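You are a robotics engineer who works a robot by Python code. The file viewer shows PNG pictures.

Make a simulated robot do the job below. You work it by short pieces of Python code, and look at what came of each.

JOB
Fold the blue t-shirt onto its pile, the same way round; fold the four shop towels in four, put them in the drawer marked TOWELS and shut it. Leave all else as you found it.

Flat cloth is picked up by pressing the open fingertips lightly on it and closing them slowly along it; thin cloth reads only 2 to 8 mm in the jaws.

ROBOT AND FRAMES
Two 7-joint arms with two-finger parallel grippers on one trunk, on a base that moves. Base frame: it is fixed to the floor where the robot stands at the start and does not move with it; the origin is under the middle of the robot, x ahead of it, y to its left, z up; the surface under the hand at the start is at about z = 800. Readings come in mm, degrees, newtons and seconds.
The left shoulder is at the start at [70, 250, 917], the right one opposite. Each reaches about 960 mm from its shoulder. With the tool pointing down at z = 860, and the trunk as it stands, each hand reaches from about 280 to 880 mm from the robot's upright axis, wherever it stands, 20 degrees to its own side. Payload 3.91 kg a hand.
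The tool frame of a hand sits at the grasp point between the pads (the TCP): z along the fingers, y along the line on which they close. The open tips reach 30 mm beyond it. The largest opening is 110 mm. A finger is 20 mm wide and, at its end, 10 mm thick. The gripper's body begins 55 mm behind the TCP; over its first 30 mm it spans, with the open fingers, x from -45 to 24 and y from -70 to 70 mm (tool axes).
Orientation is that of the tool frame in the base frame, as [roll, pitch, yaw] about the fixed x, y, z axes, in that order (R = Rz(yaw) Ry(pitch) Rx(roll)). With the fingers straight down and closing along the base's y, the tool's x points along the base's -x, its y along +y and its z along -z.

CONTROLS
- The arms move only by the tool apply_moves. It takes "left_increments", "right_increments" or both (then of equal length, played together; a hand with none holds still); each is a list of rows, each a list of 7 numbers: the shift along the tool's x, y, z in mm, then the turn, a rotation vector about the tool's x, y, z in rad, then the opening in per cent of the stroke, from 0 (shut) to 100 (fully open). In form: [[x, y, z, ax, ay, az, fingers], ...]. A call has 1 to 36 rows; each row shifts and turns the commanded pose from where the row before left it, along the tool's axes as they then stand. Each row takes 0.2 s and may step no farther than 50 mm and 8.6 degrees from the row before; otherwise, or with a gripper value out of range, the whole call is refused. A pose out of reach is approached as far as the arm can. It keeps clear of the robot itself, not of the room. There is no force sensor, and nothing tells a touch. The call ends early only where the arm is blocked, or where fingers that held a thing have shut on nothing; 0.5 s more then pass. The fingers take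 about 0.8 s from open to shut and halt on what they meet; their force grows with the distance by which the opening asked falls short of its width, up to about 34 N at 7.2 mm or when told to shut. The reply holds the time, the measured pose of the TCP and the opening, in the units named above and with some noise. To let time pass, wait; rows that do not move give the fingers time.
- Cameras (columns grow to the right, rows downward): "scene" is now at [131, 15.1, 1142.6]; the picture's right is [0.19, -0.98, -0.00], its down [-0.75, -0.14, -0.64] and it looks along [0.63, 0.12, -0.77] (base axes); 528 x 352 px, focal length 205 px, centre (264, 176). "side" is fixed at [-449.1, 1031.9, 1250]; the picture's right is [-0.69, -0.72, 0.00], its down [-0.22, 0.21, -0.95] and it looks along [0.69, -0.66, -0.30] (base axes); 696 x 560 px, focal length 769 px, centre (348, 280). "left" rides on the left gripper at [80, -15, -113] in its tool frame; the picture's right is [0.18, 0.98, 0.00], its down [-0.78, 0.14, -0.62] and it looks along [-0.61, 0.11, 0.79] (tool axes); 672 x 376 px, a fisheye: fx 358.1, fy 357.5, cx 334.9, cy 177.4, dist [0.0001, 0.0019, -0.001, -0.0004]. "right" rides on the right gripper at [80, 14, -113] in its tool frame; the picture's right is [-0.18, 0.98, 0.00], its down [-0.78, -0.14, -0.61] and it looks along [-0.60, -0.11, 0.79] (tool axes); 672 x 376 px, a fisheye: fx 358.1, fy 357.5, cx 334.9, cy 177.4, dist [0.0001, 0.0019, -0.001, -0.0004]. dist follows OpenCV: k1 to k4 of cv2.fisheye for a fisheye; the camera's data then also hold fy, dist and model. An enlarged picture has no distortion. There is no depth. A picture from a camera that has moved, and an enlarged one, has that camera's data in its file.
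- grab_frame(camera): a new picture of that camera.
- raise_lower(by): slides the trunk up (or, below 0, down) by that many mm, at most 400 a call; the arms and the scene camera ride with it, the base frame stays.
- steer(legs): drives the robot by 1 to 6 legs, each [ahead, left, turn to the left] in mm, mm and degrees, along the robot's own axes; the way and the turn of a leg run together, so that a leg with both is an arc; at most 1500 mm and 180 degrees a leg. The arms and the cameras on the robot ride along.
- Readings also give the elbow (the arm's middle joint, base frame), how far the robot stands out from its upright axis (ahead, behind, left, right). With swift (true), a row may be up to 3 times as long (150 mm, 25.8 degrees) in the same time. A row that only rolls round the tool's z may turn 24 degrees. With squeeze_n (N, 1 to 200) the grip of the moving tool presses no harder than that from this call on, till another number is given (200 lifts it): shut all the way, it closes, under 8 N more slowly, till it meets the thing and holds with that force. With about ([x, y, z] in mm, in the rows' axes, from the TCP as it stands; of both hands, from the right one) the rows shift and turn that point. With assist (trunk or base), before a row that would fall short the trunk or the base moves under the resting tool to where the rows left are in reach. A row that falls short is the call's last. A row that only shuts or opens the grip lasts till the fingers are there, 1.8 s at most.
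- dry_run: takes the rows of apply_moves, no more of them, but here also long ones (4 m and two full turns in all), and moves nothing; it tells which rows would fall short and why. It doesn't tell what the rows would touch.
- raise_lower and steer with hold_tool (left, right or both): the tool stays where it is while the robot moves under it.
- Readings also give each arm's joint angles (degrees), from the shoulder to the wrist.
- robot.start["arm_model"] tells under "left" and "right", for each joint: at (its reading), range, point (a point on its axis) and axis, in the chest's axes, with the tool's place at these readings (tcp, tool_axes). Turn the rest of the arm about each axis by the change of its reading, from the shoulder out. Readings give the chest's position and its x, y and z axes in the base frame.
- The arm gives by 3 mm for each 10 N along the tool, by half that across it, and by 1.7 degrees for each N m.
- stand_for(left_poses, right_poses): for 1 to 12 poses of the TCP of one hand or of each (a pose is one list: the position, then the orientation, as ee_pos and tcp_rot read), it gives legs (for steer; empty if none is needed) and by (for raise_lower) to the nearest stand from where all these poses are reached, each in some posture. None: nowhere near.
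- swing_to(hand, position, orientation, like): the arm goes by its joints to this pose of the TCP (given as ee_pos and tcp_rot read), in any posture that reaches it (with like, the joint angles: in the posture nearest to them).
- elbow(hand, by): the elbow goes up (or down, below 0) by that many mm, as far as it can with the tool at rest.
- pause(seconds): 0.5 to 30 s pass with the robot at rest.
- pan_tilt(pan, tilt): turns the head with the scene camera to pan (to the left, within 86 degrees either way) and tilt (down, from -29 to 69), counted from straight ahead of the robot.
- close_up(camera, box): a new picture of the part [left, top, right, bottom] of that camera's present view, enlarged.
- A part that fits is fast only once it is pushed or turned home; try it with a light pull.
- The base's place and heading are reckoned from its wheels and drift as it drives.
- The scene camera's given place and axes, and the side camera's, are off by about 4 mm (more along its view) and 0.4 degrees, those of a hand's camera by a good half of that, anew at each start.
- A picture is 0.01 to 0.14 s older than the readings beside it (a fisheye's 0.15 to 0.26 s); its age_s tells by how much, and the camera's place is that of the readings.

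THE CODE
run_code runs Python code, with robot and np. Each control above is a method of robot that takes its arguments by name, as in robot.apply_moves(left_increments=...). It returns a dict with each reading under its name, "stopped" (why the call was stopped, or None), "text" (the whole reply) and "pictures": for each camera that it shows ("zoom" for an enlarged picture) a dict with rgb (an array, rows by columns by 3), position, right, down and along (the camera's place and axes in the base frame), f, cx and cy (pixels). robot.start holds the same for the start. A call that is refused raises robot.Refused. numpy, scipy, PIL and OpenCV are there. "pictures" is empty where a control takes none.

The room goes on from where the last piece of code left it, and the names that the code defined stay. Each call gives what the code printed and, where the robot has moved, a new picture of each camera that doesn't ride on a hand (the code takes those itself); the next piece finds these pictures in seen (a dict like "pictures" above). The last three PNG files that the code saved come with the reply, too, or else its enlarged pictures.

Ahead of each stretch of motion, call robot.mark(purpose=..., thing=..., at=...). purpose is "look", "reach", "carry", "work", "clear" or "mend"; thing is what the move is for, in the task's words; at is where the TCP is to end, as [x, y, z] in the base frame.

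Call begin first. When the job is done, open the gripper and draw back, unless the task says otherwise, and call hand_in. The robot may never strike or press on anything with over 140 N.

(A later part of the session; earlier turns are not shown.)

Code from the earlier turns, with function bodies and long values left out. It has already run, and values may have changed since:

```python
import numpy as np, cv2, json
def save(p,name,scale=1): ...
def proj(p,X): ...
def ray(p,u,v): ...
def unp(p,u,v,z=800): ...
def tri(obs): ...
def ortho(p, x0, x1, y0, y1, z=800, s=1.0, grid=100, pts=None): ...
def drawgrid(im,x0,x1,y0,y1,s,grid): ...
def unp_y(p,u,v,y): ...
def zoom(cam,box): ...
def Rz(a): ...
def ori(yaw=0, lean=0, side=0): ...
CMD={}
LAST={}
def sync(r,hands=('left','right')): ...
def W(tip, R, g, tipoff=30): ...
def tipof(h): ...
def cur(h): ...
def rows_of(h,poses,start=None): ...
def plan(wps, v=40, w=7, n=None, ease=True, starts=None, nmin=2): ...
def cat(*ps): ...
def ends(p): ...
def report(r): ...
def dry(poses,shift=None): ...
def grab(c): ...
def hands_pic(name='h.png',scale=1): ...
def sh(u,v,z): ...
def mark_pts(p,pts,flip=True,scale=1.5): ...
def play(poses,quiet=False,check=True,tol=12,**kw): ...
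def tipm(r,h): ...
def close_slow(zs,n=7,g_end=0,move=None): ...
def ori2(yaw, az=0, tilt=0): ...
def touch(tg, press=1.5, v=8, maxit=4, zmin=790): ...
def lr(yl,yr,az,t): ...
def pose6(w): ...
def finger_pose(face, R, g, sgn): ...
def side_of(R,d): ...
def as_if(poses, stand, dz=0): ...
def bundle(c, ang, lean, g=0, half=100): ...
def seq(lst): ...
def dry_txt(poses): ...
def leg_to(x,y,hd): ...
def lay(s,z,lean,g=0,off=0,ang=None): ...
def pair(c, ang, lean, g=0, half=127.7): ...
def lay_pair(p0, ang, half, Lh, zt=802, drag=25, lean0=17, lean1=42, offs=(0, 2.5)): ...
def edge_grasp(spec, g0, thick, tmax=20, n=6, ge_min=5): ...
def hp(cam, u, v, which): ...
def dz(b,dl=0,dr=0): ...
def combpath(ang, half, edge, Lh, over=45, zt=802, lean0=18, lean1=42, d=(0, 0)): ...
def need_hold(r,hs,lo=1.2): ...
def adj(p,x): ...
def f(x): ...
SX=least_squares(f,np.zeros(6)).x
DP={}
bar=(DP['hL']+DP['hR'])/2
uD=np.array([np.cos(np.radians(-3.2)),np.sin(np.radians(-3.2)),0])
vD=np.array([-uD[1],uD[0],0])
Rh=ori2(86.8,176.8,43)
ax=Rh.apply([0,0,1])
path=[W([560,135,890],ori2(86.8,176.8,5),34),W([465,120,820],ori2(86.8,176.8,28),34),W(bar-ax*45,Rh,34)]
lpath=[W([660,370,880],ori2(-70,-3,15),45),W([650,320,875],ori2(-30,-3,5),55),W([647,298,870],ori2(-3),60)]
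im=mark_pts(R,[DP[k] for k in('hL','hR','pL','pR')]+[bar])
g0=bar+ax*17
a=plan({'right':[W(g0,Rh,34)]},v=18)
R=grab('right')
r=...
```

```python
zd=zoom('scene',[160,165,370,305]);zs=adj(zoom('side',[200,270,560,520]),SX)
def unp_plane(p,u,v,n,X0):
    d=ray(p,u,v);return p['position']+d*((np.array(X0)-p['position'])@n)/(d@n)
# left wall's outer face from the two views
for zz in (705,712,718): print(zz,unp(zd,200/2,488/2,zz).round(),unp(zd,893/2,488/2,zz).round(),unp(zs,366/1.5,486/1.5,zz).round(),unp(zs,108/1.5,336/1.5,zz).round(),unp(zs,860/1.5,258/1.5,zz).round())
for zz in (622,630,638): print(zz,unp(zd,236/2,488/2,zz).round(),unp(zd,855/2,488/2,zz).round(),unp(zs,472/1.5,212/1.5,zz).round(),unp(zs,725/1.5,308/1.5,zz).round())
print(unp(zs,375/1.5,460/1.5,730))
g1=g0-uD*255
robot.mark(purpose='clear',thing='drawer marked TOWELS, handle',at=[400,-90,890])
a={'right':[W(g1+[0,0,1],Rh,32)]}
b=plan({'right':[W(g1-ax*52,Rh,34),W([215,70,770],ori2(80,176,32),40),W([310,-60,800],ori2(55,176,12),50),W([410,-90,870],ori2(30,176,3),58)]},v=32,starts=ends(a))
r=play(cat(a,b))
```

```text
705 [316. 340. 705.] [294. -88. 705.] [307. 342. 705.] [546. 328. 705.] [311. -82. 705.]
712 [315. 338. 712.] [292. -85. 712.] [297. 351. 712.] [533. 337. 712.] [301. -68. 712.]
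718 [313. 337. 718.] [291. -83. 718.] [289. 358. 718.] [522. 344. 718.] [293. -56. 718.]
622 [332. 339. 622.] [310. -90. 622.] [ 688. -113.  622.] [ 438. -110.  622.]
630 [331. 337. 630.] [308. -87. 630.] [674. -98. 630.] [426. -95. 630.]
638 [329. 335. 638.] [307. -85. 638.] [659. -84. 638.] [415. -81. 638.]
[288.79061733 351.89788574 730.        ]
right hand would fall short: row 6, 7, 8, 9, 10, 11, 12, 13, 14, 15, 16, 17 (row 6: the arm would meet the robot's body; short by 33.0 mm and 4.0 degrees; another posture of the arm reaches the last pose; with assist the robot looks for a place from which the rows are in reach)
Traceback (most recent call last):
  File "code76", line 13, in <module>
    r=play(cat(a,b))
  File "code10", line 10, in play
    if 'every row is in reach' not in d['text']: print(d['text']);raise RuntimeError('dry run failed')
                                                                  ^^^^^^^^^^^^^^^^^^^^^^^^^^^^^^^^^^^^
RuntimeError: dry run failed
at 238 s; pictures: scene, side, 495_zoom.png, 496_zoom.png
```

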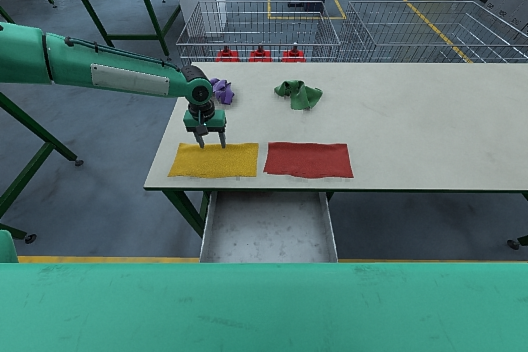

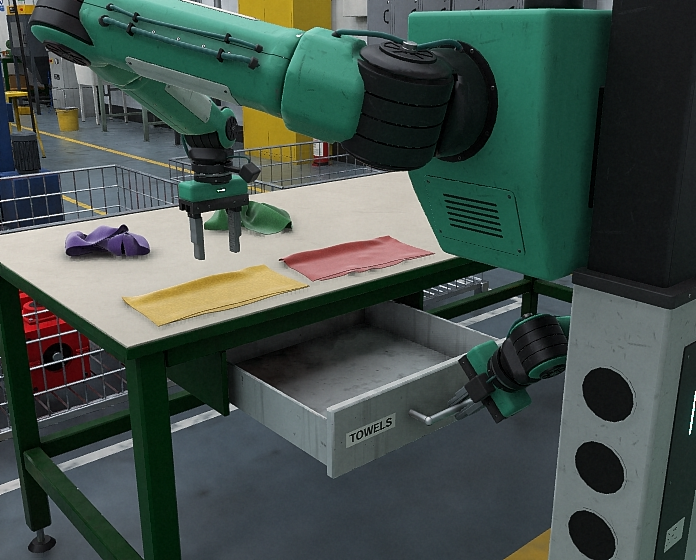

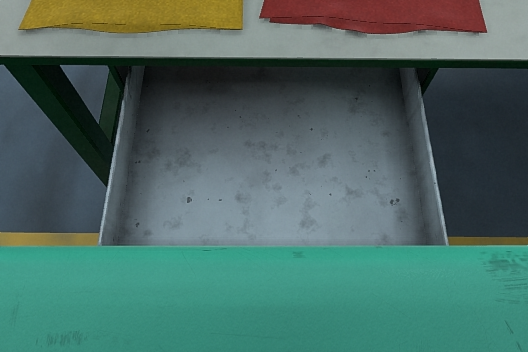

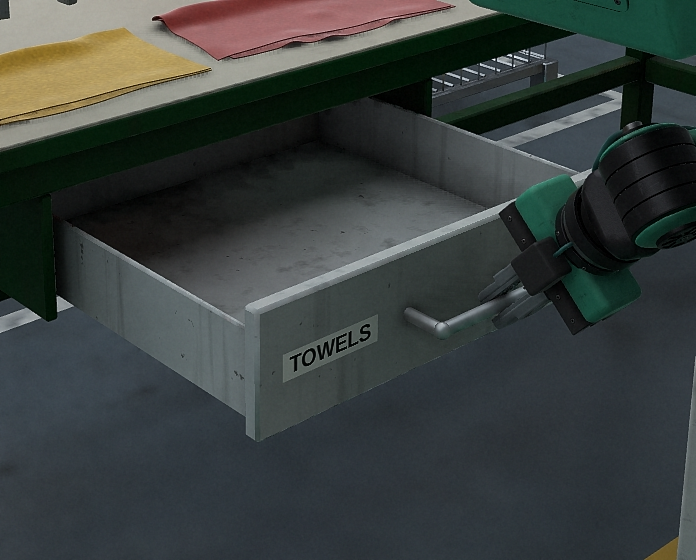

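```python
print(LAST['text'] if isinstance(LAST,dict) and 'text' in LAST else LAST)
S=grab('scene'); save(S,'s.png',2)
D=grab('side'); save(D,'d.png',1.5)
```

```text
time_s: 238.1
left_ee_pos: [645.8, 297.5, 900.4]
left_tcp_rot: [-179.9, -0.1, 176.9]
left_gripper_width: 60.2
left_joint angles: [108.1, 31.9, -126.5, 99.6, 102.3, -61.8, 59.5]
left_elbow: [475.0, 580.0, 1263.0]
right_ee_pos: [220.8, 128.6, 685.1]
right_tcp_rot: [-136.4, 0.0, -93.6]
right_gripper_width: 11.6
right_joint angles: [-15.4, 21.6, -79.6, 120.7, -54.2, -87.5, -12.2]
right_elbow: [1.1, -223.0, 800.1]
right joints allow a turn about the tool's z of: [130.0, -190.0]
trunk travel left (down, up): [-601.0, 339.0]
robot x, y, heading: [46.8, 154.0, -3.0]
stands out: [640.0, 290.0, 530.0, 450.0]
chest position: [51.0, 154.2, 1166.3]
chest axes: [[0.9986, -0.0524, -0.0026], [0.0524, 0.9986, -0.0002], [0.0026, 0.0001, 1.0]]
head pan, tilt: [0.0, 56.1]
at 238 s; pictures: s.png, d.png
```

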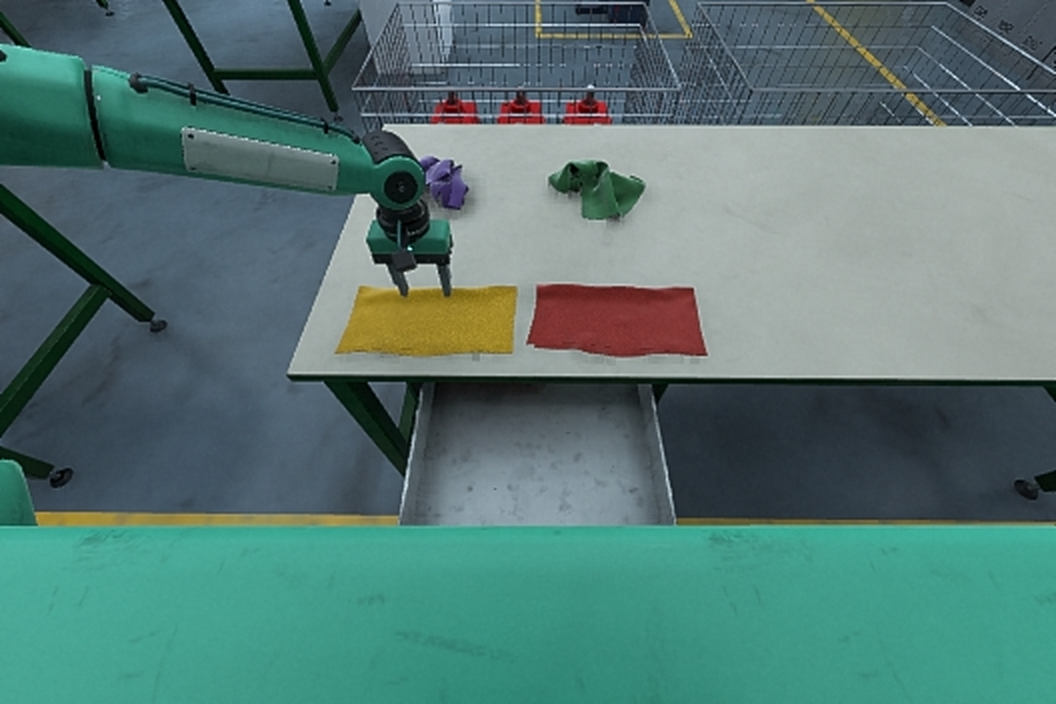

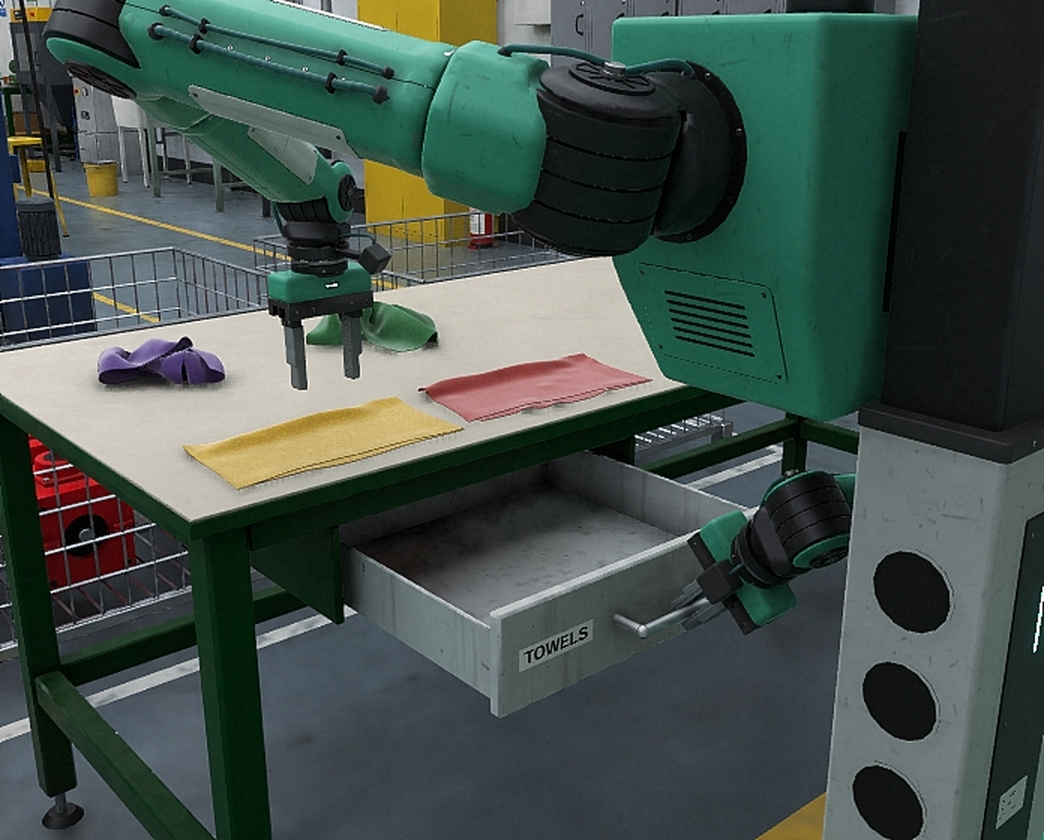

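```python
print(g1,ax,cur('right')[2])
def retreat(pts):
    return plan({'right':[W(*p) for p in pts]})
p0,R0,g0_=cur('right')
opn={'right':[(p0,R0,32)]}
cands={
'a':[(g1-ax*34,Rh,32),([212,95,745],ori2(86.8,176.8,44),32),([260,30,785],ori2(70,185,40),40),([400,-30,830],ori2(35,190,24),50),([560,-34,875],ori2(5,190,6),60),([640,-35,870],ori2(-5),60)],
'b':[(g1-ax*34,Rh,32),([214,110,750],ori2(86.8,176.8,46),32),([300,60,785],ori2(75,182,44),40),([430,0,830],ori2(40,186,28),50),([570,-30,875],ori2(8,190,8),60),([640,-35,870],ori2(-5),60)],
}
for k,c in cands.items():
    ps=cat(opn,retreat(c));print(k,len(ps['right']));d=dry(ps);print(d.keys())
```

```text
[239.4817522  128.76941624 662.92132528] [ 0.68093496 -0.03807017 -0.7313537 ] 0.0
a 21
right hand would fall short: row 6, 7, 8, 9, 10, 11, 12, 13, 14, 15, 16, 17, 18, 19, 20 (row 6: the arm would meet the robot's body; short by 33.0 mm and 6.0 degrees; another posture of the arm reaches the last pose; with assist the robot looks for a place from which the rows are in reach)
dict_keys(['stopped', 'text', 'right hand would fall short', 'pictures'])
b 21
right hand would fall short: row 6, 7, 8, 9, 10, 11, 12, 13, 14, 15, 16, 17, 18, 19, 20 (row 6: the arm would meet the robot's body; short by 40.0 mm and 4.0 degrees; another posture of the arm reaches the last pose; with assist the robot looks for a place from which the rows are in reach)
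dict_keys(['stopped', 'text', 'right hand would fall short', 'pictures'])
at 238 s; pictures: scene, side
```

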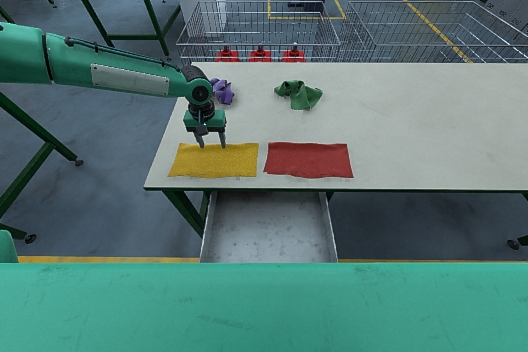

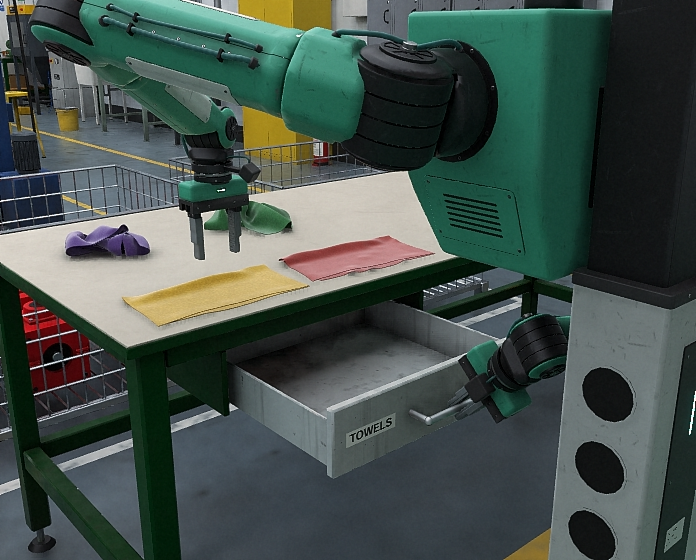

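```python
cands={
'c':[(g1-ax*34,Rh,32),([215,40,700],ori2(86.8,180,36),32),([215,-50,740],ori2(75,190,28),32),([300,-90,790],ori2(55,200,24),40),([440,-70,850],ori2(25,200,16),50),([580,-40,880],ori2(2,190,4),60),([640,-35,870],ori2(-5),60)],
'd':[(g1-ax*34,Rh,32),([220,110,715],ori2(86.8,178,32),32),([235,70,750],ori2(80,182,26),32),([330,20,775],ori2(65,186,28),40),([440,-20,840],ori2(35,190,20),50),([580,-34,880],ori2(5,190,5),60),([640,-35,870],ori2(-5),60)],
'e':[(g1-ax*30,Rh,32),([222,60,690],ori2(86.8,185,40),32),([215,-20,720],ori2(80,200,40),32),([260,-60,775],ori2(65,205,38),40),([420,-60,840],ori2(30,200,22),50),([580,-34,880],ori2(5,190,5),60),([640,-35,870],ori2(-5),60)],
}
for k,c in cands.items():
    ps=cat(opn,retreat(c));print(k,len(ps['right']));print(dry_txt(ps))
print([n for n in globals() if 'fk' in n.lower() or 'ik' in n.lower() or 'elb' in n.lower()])
print(robot.start['arm_model']['right'])
```

```text
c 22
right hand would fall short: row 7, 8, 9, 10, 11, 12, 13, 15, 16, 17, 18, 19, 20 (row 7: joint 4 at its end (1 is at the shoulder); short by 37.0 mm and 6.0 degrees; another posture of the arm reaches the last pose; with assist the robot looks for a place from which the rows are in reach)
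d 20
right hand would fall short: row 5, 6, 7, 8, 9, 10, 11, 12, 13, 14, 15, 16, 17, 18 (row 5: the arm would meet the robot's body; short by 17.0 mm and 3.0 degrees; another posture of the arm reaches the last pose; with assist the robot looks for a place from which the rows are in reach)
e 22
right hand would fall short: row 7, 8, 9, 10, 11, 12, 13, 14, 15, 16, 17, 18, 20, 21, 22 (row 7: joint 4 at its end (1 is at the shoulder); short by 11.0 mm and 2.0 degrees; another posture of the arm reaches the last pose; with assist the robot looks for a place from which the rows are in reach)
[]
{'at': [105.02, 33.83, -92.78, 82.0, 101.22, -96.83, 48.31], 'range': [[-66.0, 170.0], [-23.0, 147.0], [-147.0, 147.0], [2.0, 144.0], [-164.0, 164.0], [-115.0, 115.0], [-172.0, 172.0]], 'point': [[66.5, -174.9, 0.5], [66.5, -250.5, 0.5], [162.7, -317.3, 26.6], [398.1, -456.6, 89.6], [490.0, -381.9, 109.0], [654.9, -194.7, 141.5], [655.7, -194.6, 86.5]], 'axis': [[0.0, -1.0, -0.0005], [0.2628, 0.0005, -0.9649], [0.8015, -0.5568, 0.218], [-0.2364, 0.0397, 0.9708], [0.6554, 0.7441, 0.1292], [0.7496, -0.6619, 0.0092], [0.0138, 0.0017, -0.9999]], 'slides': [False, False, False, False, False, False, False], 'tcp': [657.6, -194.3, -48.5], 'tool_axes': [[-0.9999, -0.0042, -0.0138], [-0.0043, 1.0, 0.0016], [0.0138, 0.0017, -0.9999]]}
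at 238 s; pictures: scene, side
```

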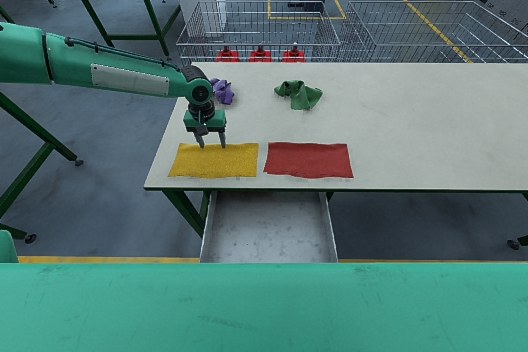

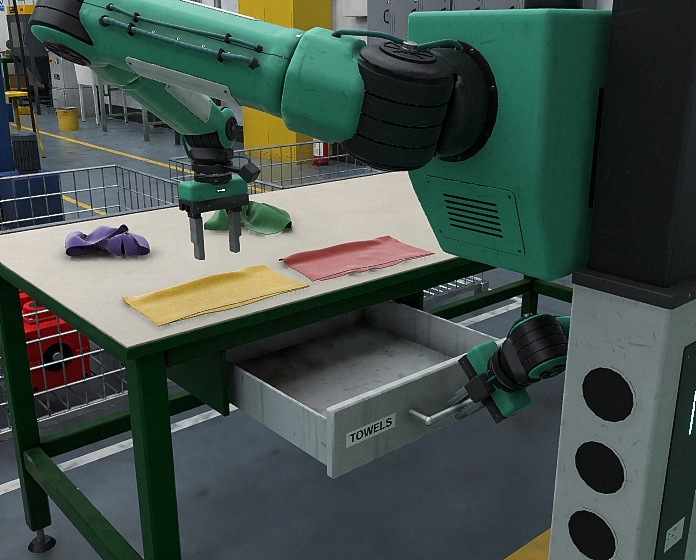

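```python
st=tuple(LAST['robot x, y, heading'])
a1=cat(opn,plan({'right':[W(g1-ax*34,Rh,32)]},n=2))
DZ=80
s1=a1['right'][-1]; s1u=(s1[0]+[0,0,DZ],s1[1],s1[2])
for name,pts in {'A':[([300,105,775],ori2(78,178,45),32),([430,50,800],ori2(50,182,40),42),([545,-10,865],ori2(18,185,20),54),([640,-35,870],ori2(-5),60)],
 'B':[([320,110,778],ori2(75,178,44),32),([450,50,830],ori2(45,182,34),42),([560,-10,875],ori2(14,185,14),54),([640,-35,870],ori2(-5),60)]}.items():
    a2=plan({'right':[W(*p) for p in pts]},starts={'right':s1u})
    print(name,len(a2['right']),dry_txt(cat(a1,as_if(a2,st,DZ))))
```

```text
A 18 every row is in reach
B 18 every row is in reach
at 238 s; pictures: scene, side
```

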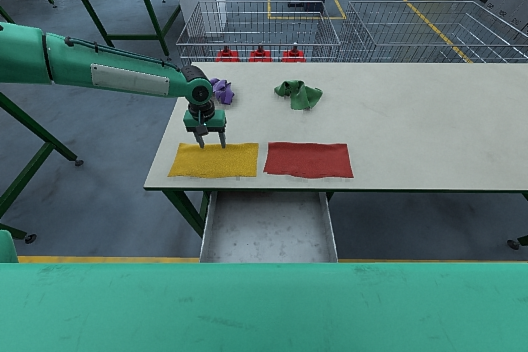

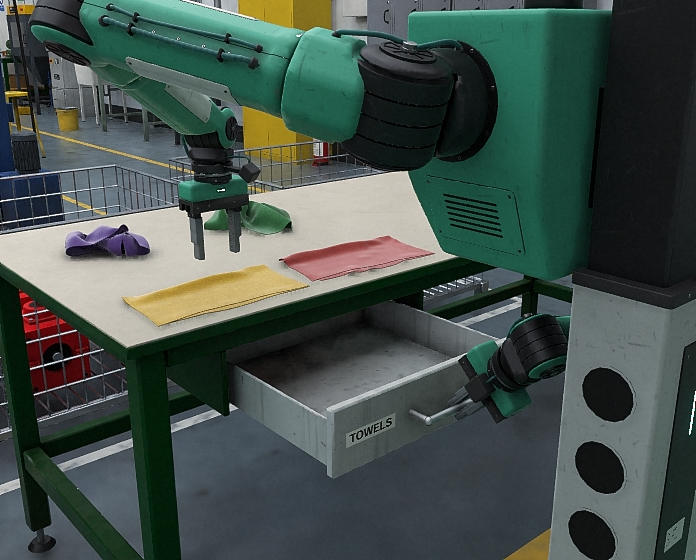

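```python
robot.mark(purpose='clear',thing='drawer marked TOWELS',at=[float(v) for v in s1u[0]])
r=play(a1)
r=robot.raise_lower(by=DZ,hold_tool='left');print(r['stopped']);gl=CMD['left']['g'];sync(r);report(r)
robot.mark(purpose='reach',thing='red shop towel',at=[640,-35,900])
pts=[([320,110,778],ori2(75,178,44),32),([450,50,830],ori2(45,182,34),42),([560,-10,875],ori2(14,185,14),54),([640,-35,870],ori2(-5),60)]
r=play(plan({'right':[W(*p) for p in pts]}))
print(r['text'])
L,R=hands_pic('h.png',1.5)
```

```text
left tip [645.8 297.7 870.4] err [-1.1 -0.3  0.4] rot err 0.2 w 60.2 q [108, 32, -126, 100, 102, -62, 60] elb [475, 580, 1263]
right tip [216.6 129.8 688. ] err [ 0.3 -0.3  0.2] rot err 0.0 w 31.6 q [-17, 22, -83, 124, -57, -91, -14] elb [-11, -222, 803]
None
left tip [646.3 297.3 869.8] err [0. 0. 0.] rot err 0.0 w 60.2 q [100, 29, -129, 96, 97, -56, 61] elb [493, 564, 1299]
right tip [216.4 129.8 767.8] err [0. 0. 0.] rot err 0.0 w 31.6 q [-17, 22, -83, 124, -57, -91, -14] elb [-11, -222, 883]
left tip [646.4 297.5 870.6] err [0.1 0.2 0.8] rot err 0.1 w 60.2 q [101, 30, -129, 96, 97, -56, 61] elb [492, 565, 1301]
right tip [639.5 -34.1 870.7] err [-0.4  0.9  0.7] rot err 0.2 w 60.8 q [37, 16, -33, 94, 35, -116, 39] elb [346, -213, 948]
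time_s: 246.1
left_ee_pos: [646.5, 297.5, 900.6]
left_tcp_rot: [-180.0, -0.1, 176.9]
left_gripper_width: 60.2
left_joint angles: [100.8, 29.5, -129.3, 96.4, 96.9, -55.5, 61.3]
left_elbow: [492.0, 565.1, 1301.1]
right_ee_pos: [639.6, -34.1, 900.7]
right_tcp_rot: [-179.9, -0.1, 175.1]
right_gripper_width: 60.8
right_joint angles: [37.1, 16.2, -32.9, 93.8, 34.7, -115.6, 38.6]
right_elbow: [346.0, -213.0, 948.0]
right joints allow a turn about the tool's z of: [130.0, -230.0]
trunk travel left (down, up): [-681.0, 259.0]
robot x, y, heading: [46.9, 154.0, -3.0]
stands out: [660.0, 290.0, 520.0, 430.0]
chest position: [53.0, 154.3, 1246.1]
chest axes: [[0.9986, -0.0524, -0.0042], [0.0524, 0.9986, -0.0002], [0.0042, 0.0, 1.0]]
head pan, tilt: [0.0, 56.1]
at 246 s; pictures: scene, side, h.png
```

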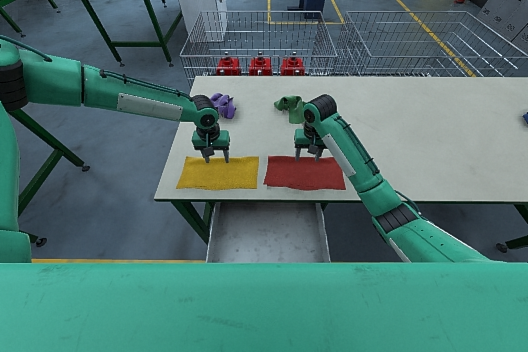

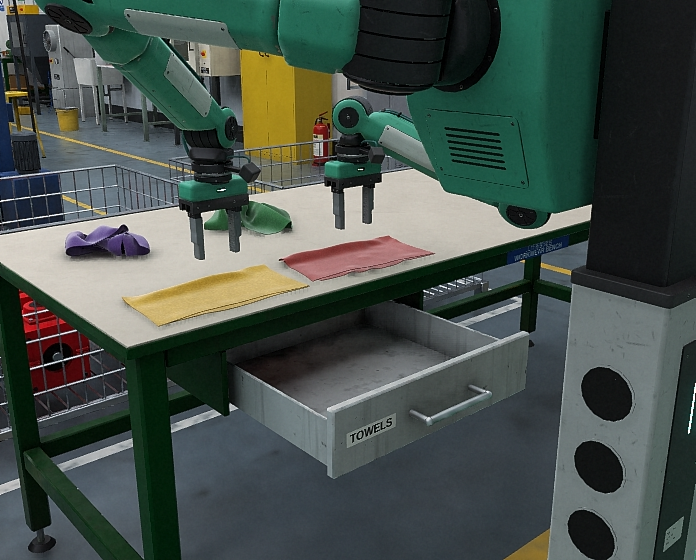

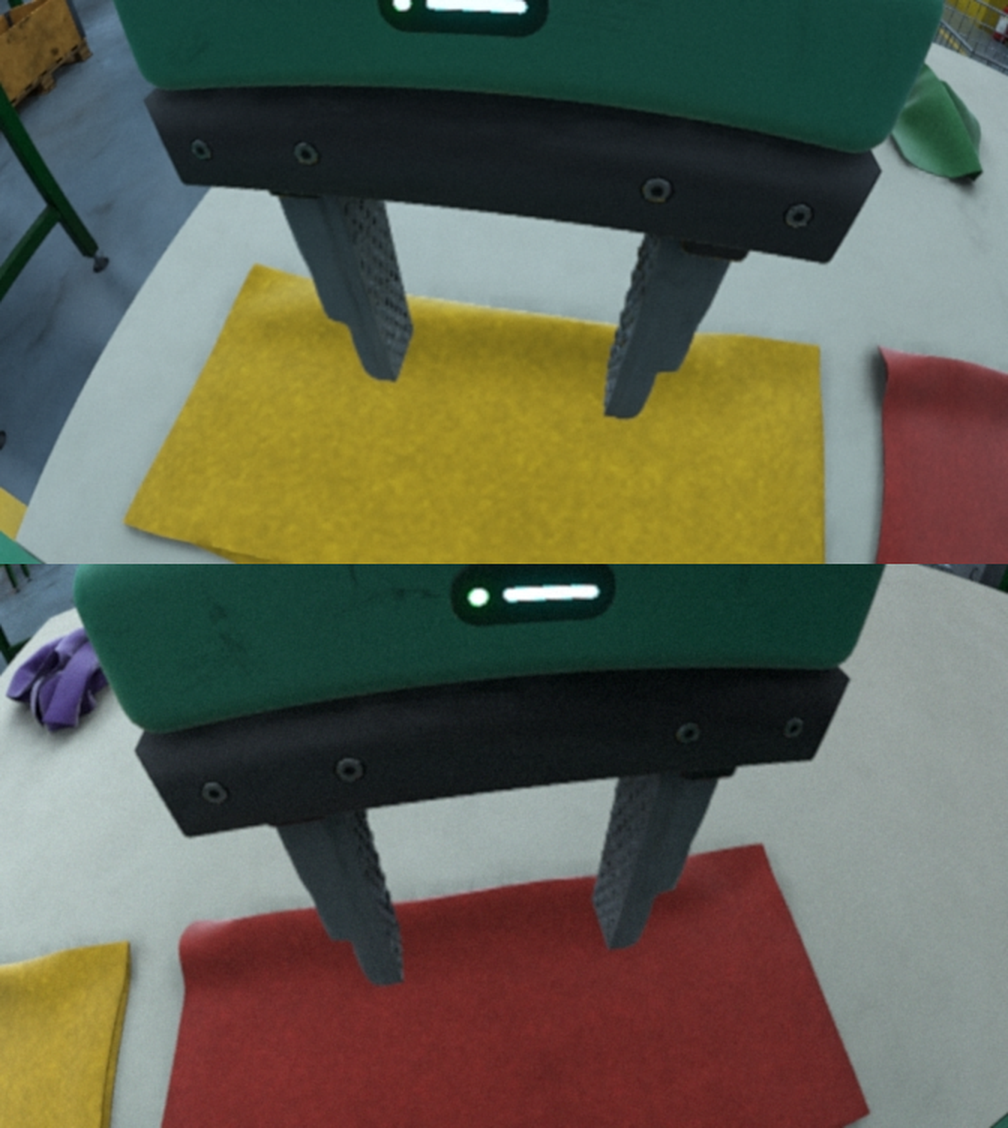

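```python
for nm,pts in {'yfarL':(256,265),'yfarR':(820,347),'ynearL':(126,522),'yRlow':(825,560)}.items():
    print(nm,unp(L,*hp(L,*pts,'L'),803) if False else None)
```

```text
yfarL None
yfarR None
ynearL None
yRlow None
at 246 s; pictures: none, as the robot has not moved
```

```python
a=ortho(L,520,780,110,490,803,2,50,[tipof('left')]);b=ortho(R,520,780,-220,160,805,2,50,[tipof('right')])
save(np.vstack([a,b]),'o.png',1)
for nm,(u,v) in {'yfarL':(256,265),'yfarR':(820,347),'ynearL':(126,522),'yRlow':(825,560),'yLmid':(200,375),'yRmid':(824,450)}.items(): print(nm,np.round(unp(*hp(L,u,v,'L'),803)))
for nm,(u,v) in {'rfarL':(185,925),'rfarR':(763,845),'rnearR':(869,1111),'rLlow':(163,1125),'rLmid':(181,1020),'rRmid':(805,950)}.items(): print(nm,np.round(unp(*hp(R,u,v,'R'),806)))
```

```text
yfarL [734. 450. 803.]
yfarR [716. 141. 803.]
ynearL [578. 463. 803.]
yRlow [606. 157. 803.]
yLmid [661. 453. 803.]
yRmid [658. 151. 803.]
rfarL [721. 114. 806.]
rfarR [ 692. -193.  806.]
rnearR [ 543. -171.  806.]
rLlow [619. 124. 806.]
rLmid [668. 113. 806.]
rRmid [ 628. -180.  806.]
at 246 s; pictures: o.png
```

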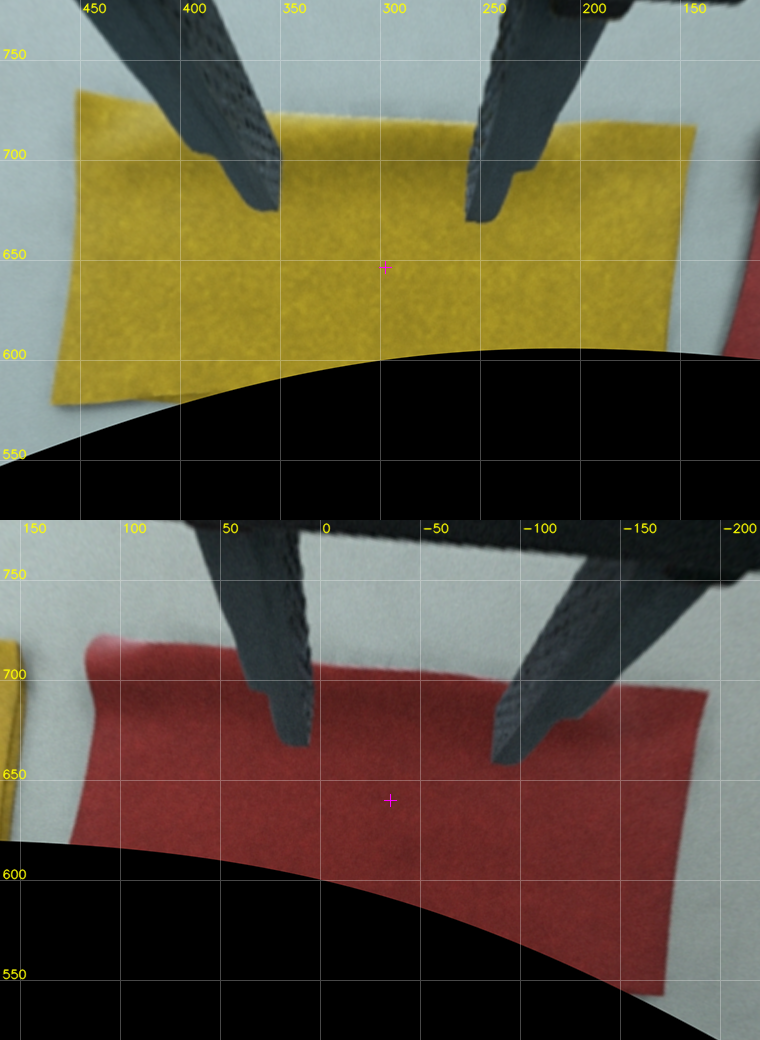

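```python
RY=ori2(-5)
robot.mark(purpose='reach',thing='yellow shop towel',at=[653,302.5,832])
r=play(plan({'left':[W([653,302.5,812],RY,60)]},v=25),quiet=True)
zc=touch({'left':(653,302.5,803.5,RY,60)},press=2.0);print(zc)
robot.mark(purpose='work',thing='yellow shop towel',at=[653,302.5,832])
r=play(close_slow({'left':zc['left']-2.0},n=9))
L=grab('left');save(L['rgb'][::-1,::-1],'h.png',1.5)
```

```text
left tip [654.2 303.7 802.1] err [1.1 1.2 0.6] rot err 0.4 w 59.4 q [90, 30, -124, 90, 89, -56, 59] elb [494, 569, 1231]
right tip [639.5 -34.1 870.7] err [-0.4  0.9  0.7] rot err 0.2 w 60.8 q [37, 16, -33, 94, 35, -116, 39] elb [347, -213, 946]
{'left': np.float64(802.1002284625893)}
left tip [654.5 303.2 801.9] err [1.4 0.7 1.8] rot err 0.2 w 3.0 q [90, 30, -124, 90, 89, -56, 59] elb [494, 569, 1230]
right tip [639.5 -34.1 870.8] err [-0.5  1.   0.8] rot err 0.1 w 60.8 q [37, 16, -33, 94, 35, -116, 39] elb [347, -213, 946]
at 257 s; pictures: scene, side, h.png
```

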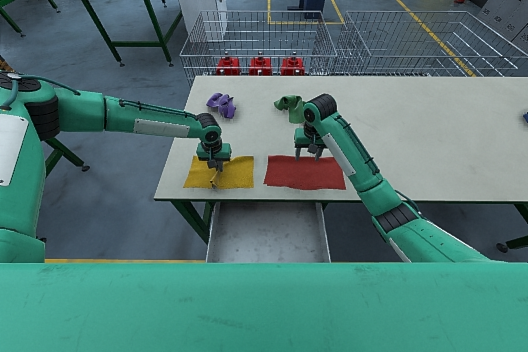

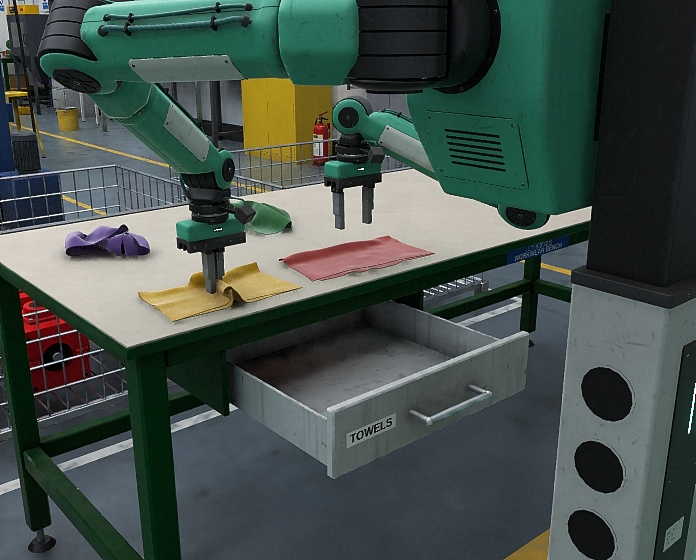

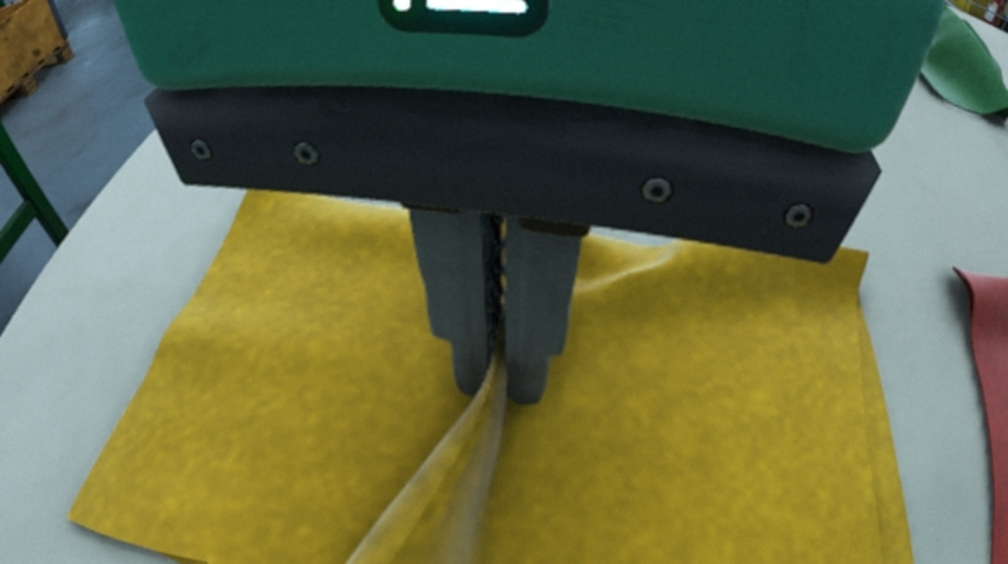

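```python
z1=zoom('side',[130,240,310,340]);save(z1,'z1.png',1.5)
z2=zoom('scene',[175,145,265,205]);save(z2,'z2.png',1.5)
z3=zoom('left',[200,0,520,200]);save(z3['rgb'][::-1,::-1],'z3.png',1.3)
```

```text
at 257 s; pictures: z1.png, z2.png, z3.png
```

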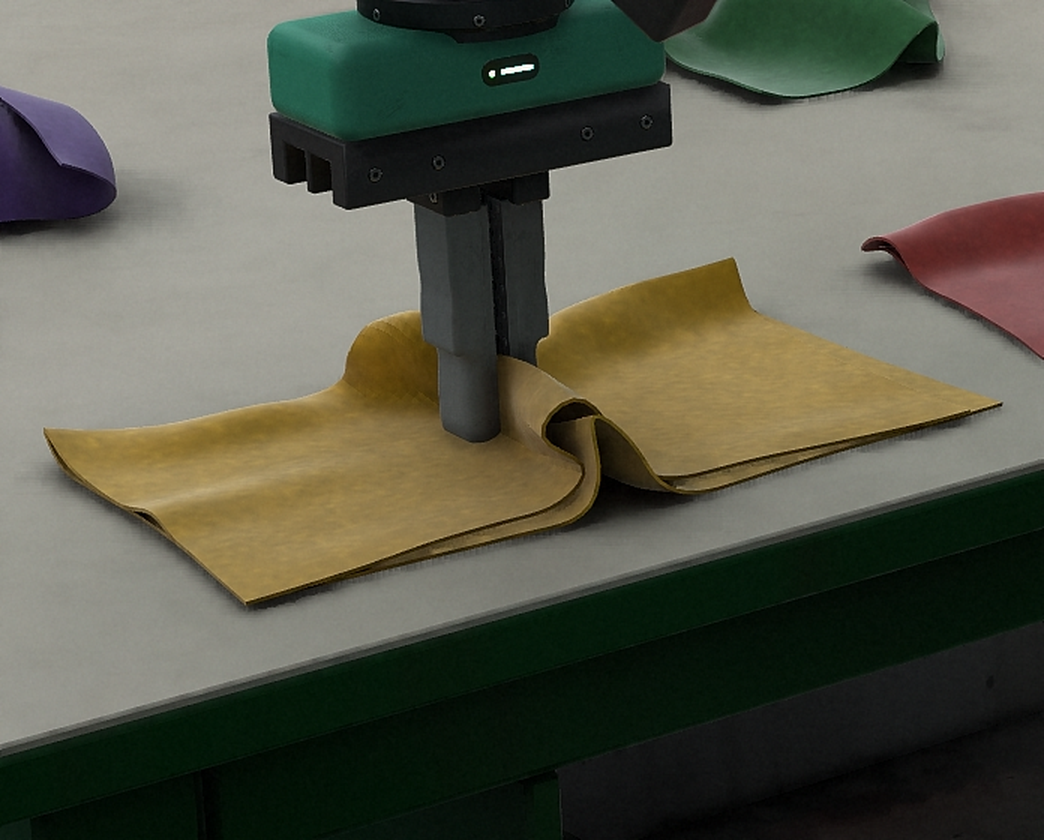

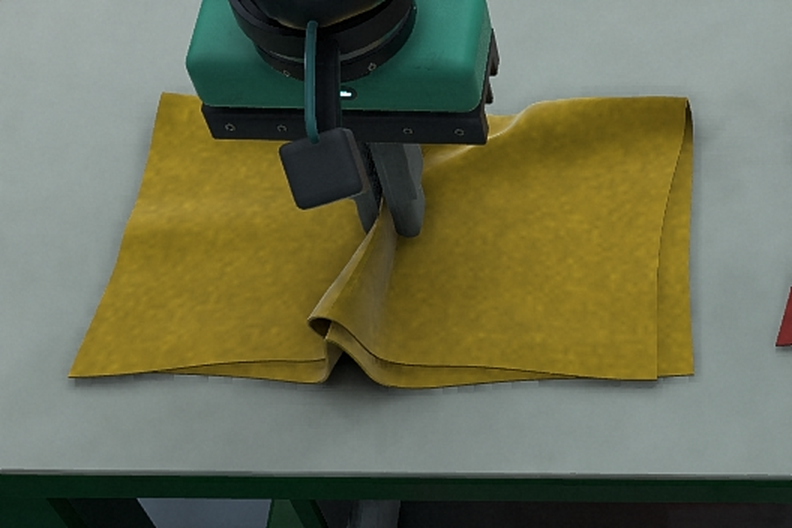

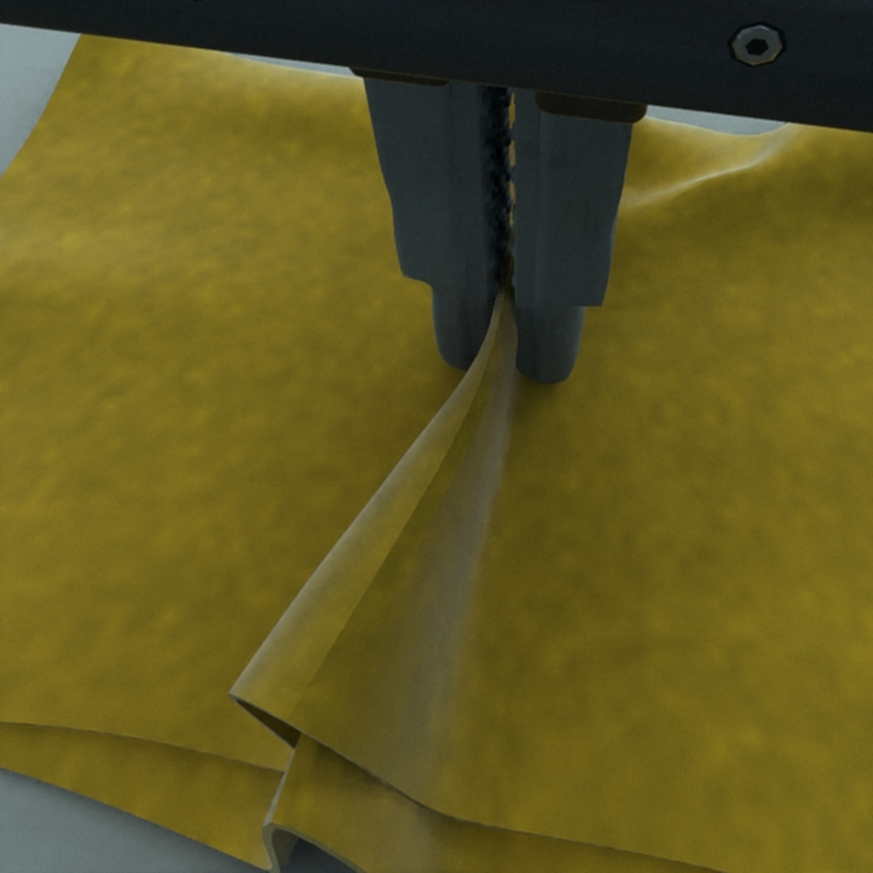

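```python
robot.mark(purpose='work',thing='yellow shop towel',at=[650,303,892])
r=play(plan({'left':[W([650,303,862],RY,0)]},v=18))
z1=zoom('side',[130,210,310,340]);save(z1,'z1.png',1.5)
z2=zoom('scene',[175,135,265,205]);save(z2,'z2.png',1.5)
```

```text
left tip [650.9 303.7 862. ] err [0.8 0.7 0. ] rot err 0.3 w 3.0 q [95, 33, -122, 95, 92, -60, 59] elb [486, 584, 1266]
right tip [639.6 -34.1 870.8] err [-0.3  0.9  0.8] rot err 0.2 w 60.8 q [37, 16, -33, 94, 34, -116, 38] elb [346, -213, 948]
at 259 s; pictures: scene, side, z1.png, z2.png
```

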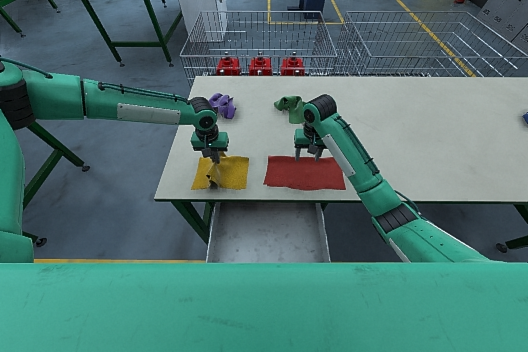

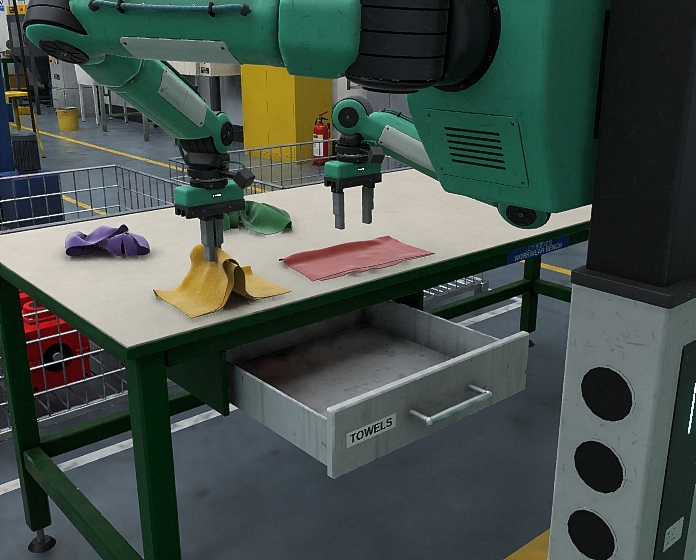

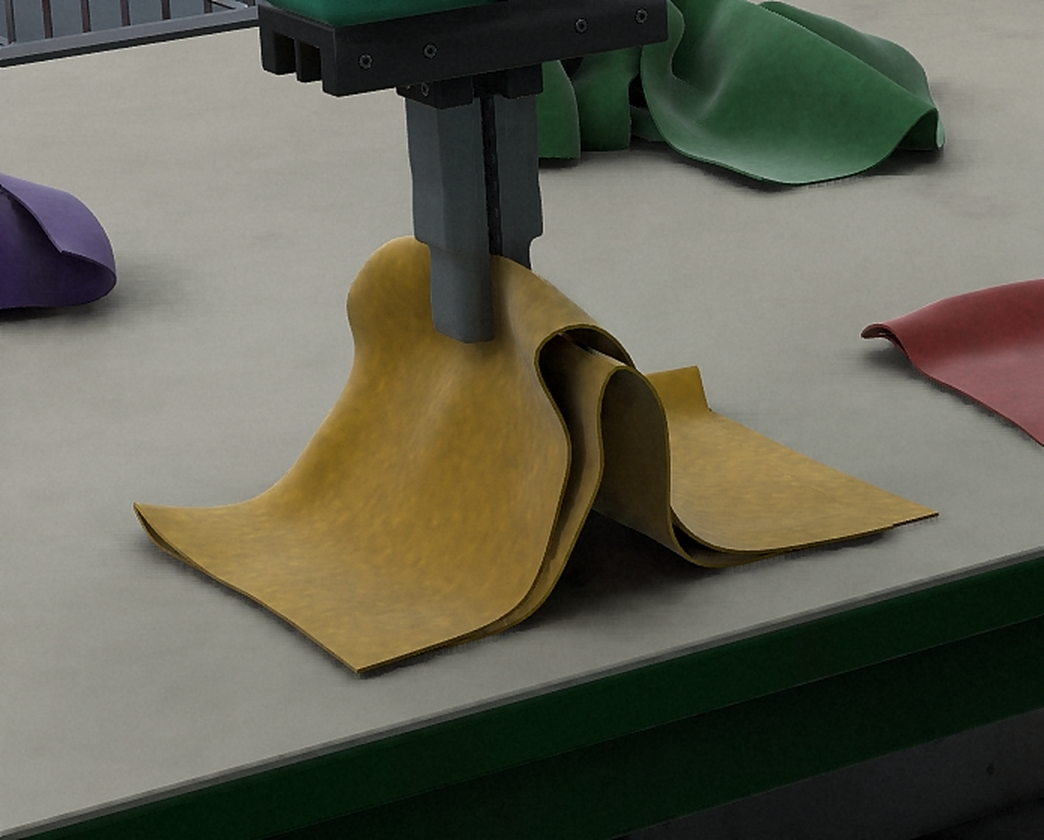

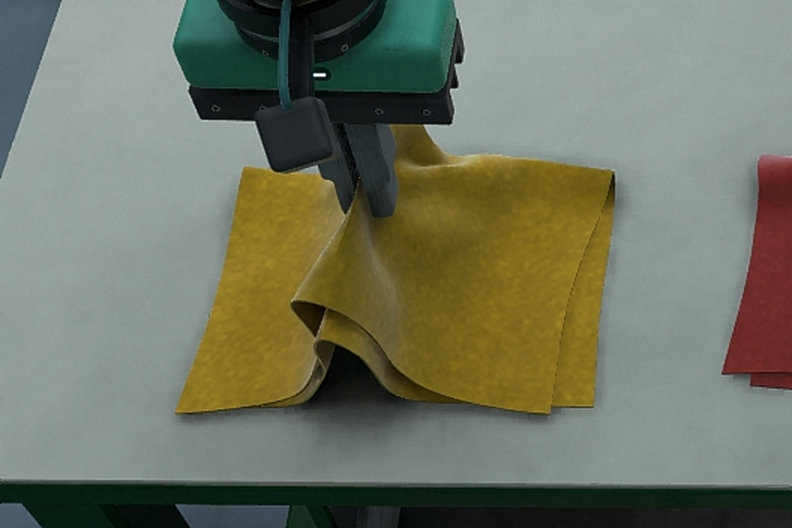

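```python
robot.mark(purpose='carry',thing='yellow shop towel',at=[425,400,830])
RY2=ori2(-3.2,266.8,10)
ps=plan({'left':[W([635,312,935],RY,0),W([560,350,955],ori2(-4),0),W([445,395,915],ori2(-3.2,266.8,4),0),W([425,405,800],RY2,0)]},v=32)
r=play(ps)
z1=zoom('side',[130,280,370,480]);save(z1,'z1.png',1.3)
L=grab('left');save(L['rgb'][::-1,::-1],'h.png',1.5)
```

```text
left tip [425.5 405.4 799.7] err [ 0.5  0.4 -0.3] rot err 0.2 w 3.0 q [83, 51, -126, 129, 56, -72, 88] elb [406, 688, 1202]
right tip [639.5 -33.7 870.9] err [-0.5  1.4  0.9] rot err 0.1 w 60.8 q [37, 16, -33, 94, 34, -116, 38] elb [346, -212, 947]
at 263 s; pictures: scene, side, z1.png, h.png
```

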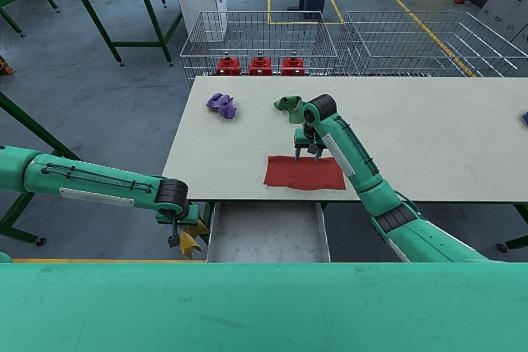

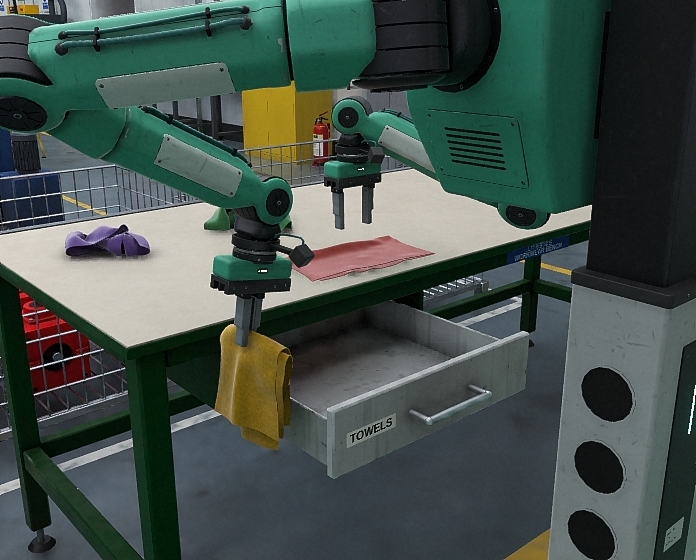

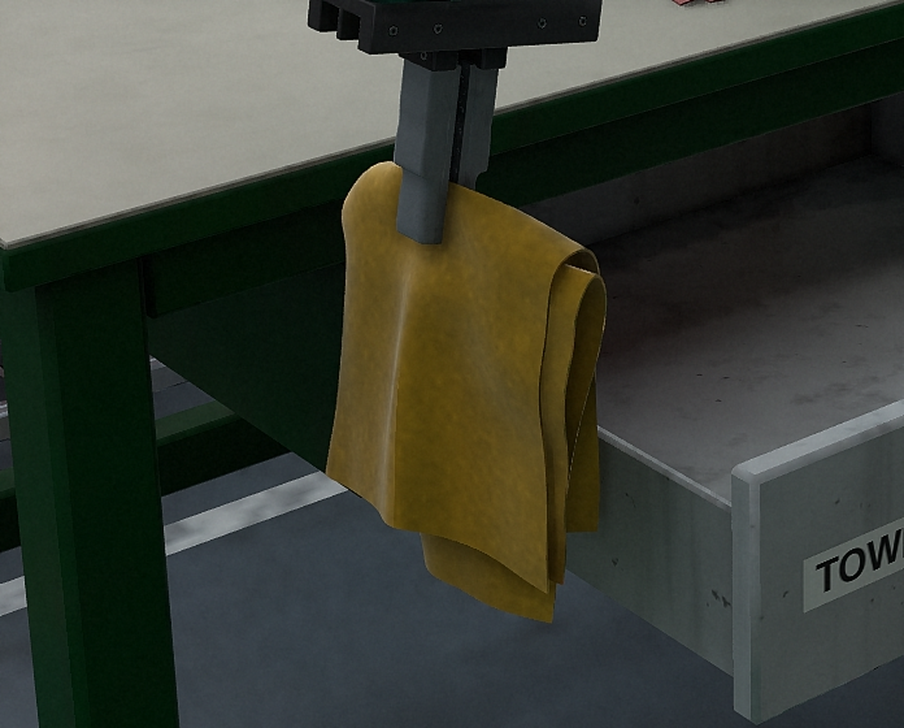

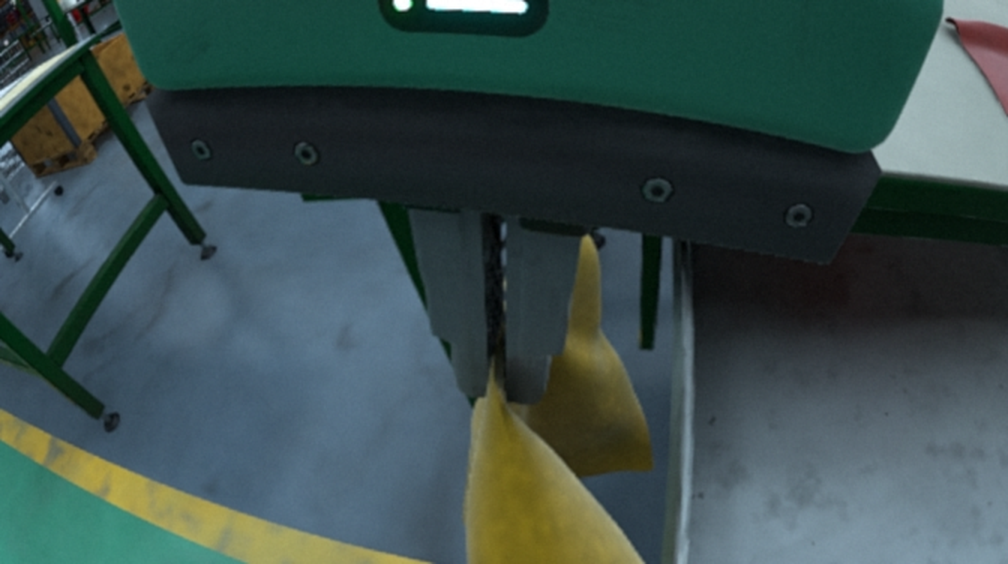

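```python
print(uD,vD)
def drawerpath(side,x,zf=631,Lend=157,yaw=-3.2):
    # side +1: comes in over the left wall, -1: over the right wall
    wall=np.array([x,(338 if side>0 else -86)-0.055*(x-310),0.]);u=-side*np.array([np.sin(np.radians(3.2)),np.cos(np.radians(3.2)),0])
    az=-3.2-90*side
    def B(s,z,lean,g=0): return W(wall+u*s+[0,0,z],ori2(yaw,az,lean),g)
    lay=[B(-30,765,16),B(8,742,24),B(50,712,31),B(100,zf+34,37),B(Lend-25,zf+15,40),B(Lend,zf+11,40)]
    op=[B(Lend+1,zf+17,40,18)]
    out=[B(Lend+27,zf+34,38,24),B(Lend+36,zf+85,26,34)]
    return lay,op,out
lay,op,out=drawerpath(+1,422)
p1=plan({'left':lay},v=20);p2=plan({'left':op},n=3,starts=ends(p1));p3=plan({'left':out+[W([430,215,850],ori2(-3.2,266.8,6),45)]},v=22,starts=ends(p2))
print(len(p1['left']),len(p3['left']),dry_txt(cat(p1,p2,p3)))
robot.mark(purpose='carry',thing='yellow shop towel',at=[float(v) for v in lay[-1][0]])
r=play(p1)
z1=zoom('side',[200,270,460,450]);save(z1,'z1.png',1.3)
z2=zoom('scene',[190,180,340,270]);save(z2,'z2.png',1.5)
L=grab('left');save(L['rgb'][::-1,::-1],'h.png',1.5)
```

```text
[ 0.99844076 -0.0558215   0.        ] [0.0558215  0.99844076 0.        ]
17 13 every row is in reach
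left tip [415.6 175.2 640.6] err [ 2.2  0.1 -1.5] rot err 0.4 w 3.0 q [58, -5, -124, 76, 66, -96, 99] elb [457, 333, 1024]
right tip [640.  -35.3 870.8] err [ 0.1 -0.3  0.8] rot err 0.1 w 60.8 q [37, 16, -33, 94, 34, -116, 38] elb [346, -212, 947]
at 268 s; pictures: scene, side, z1.png, z2.png, h.png
```

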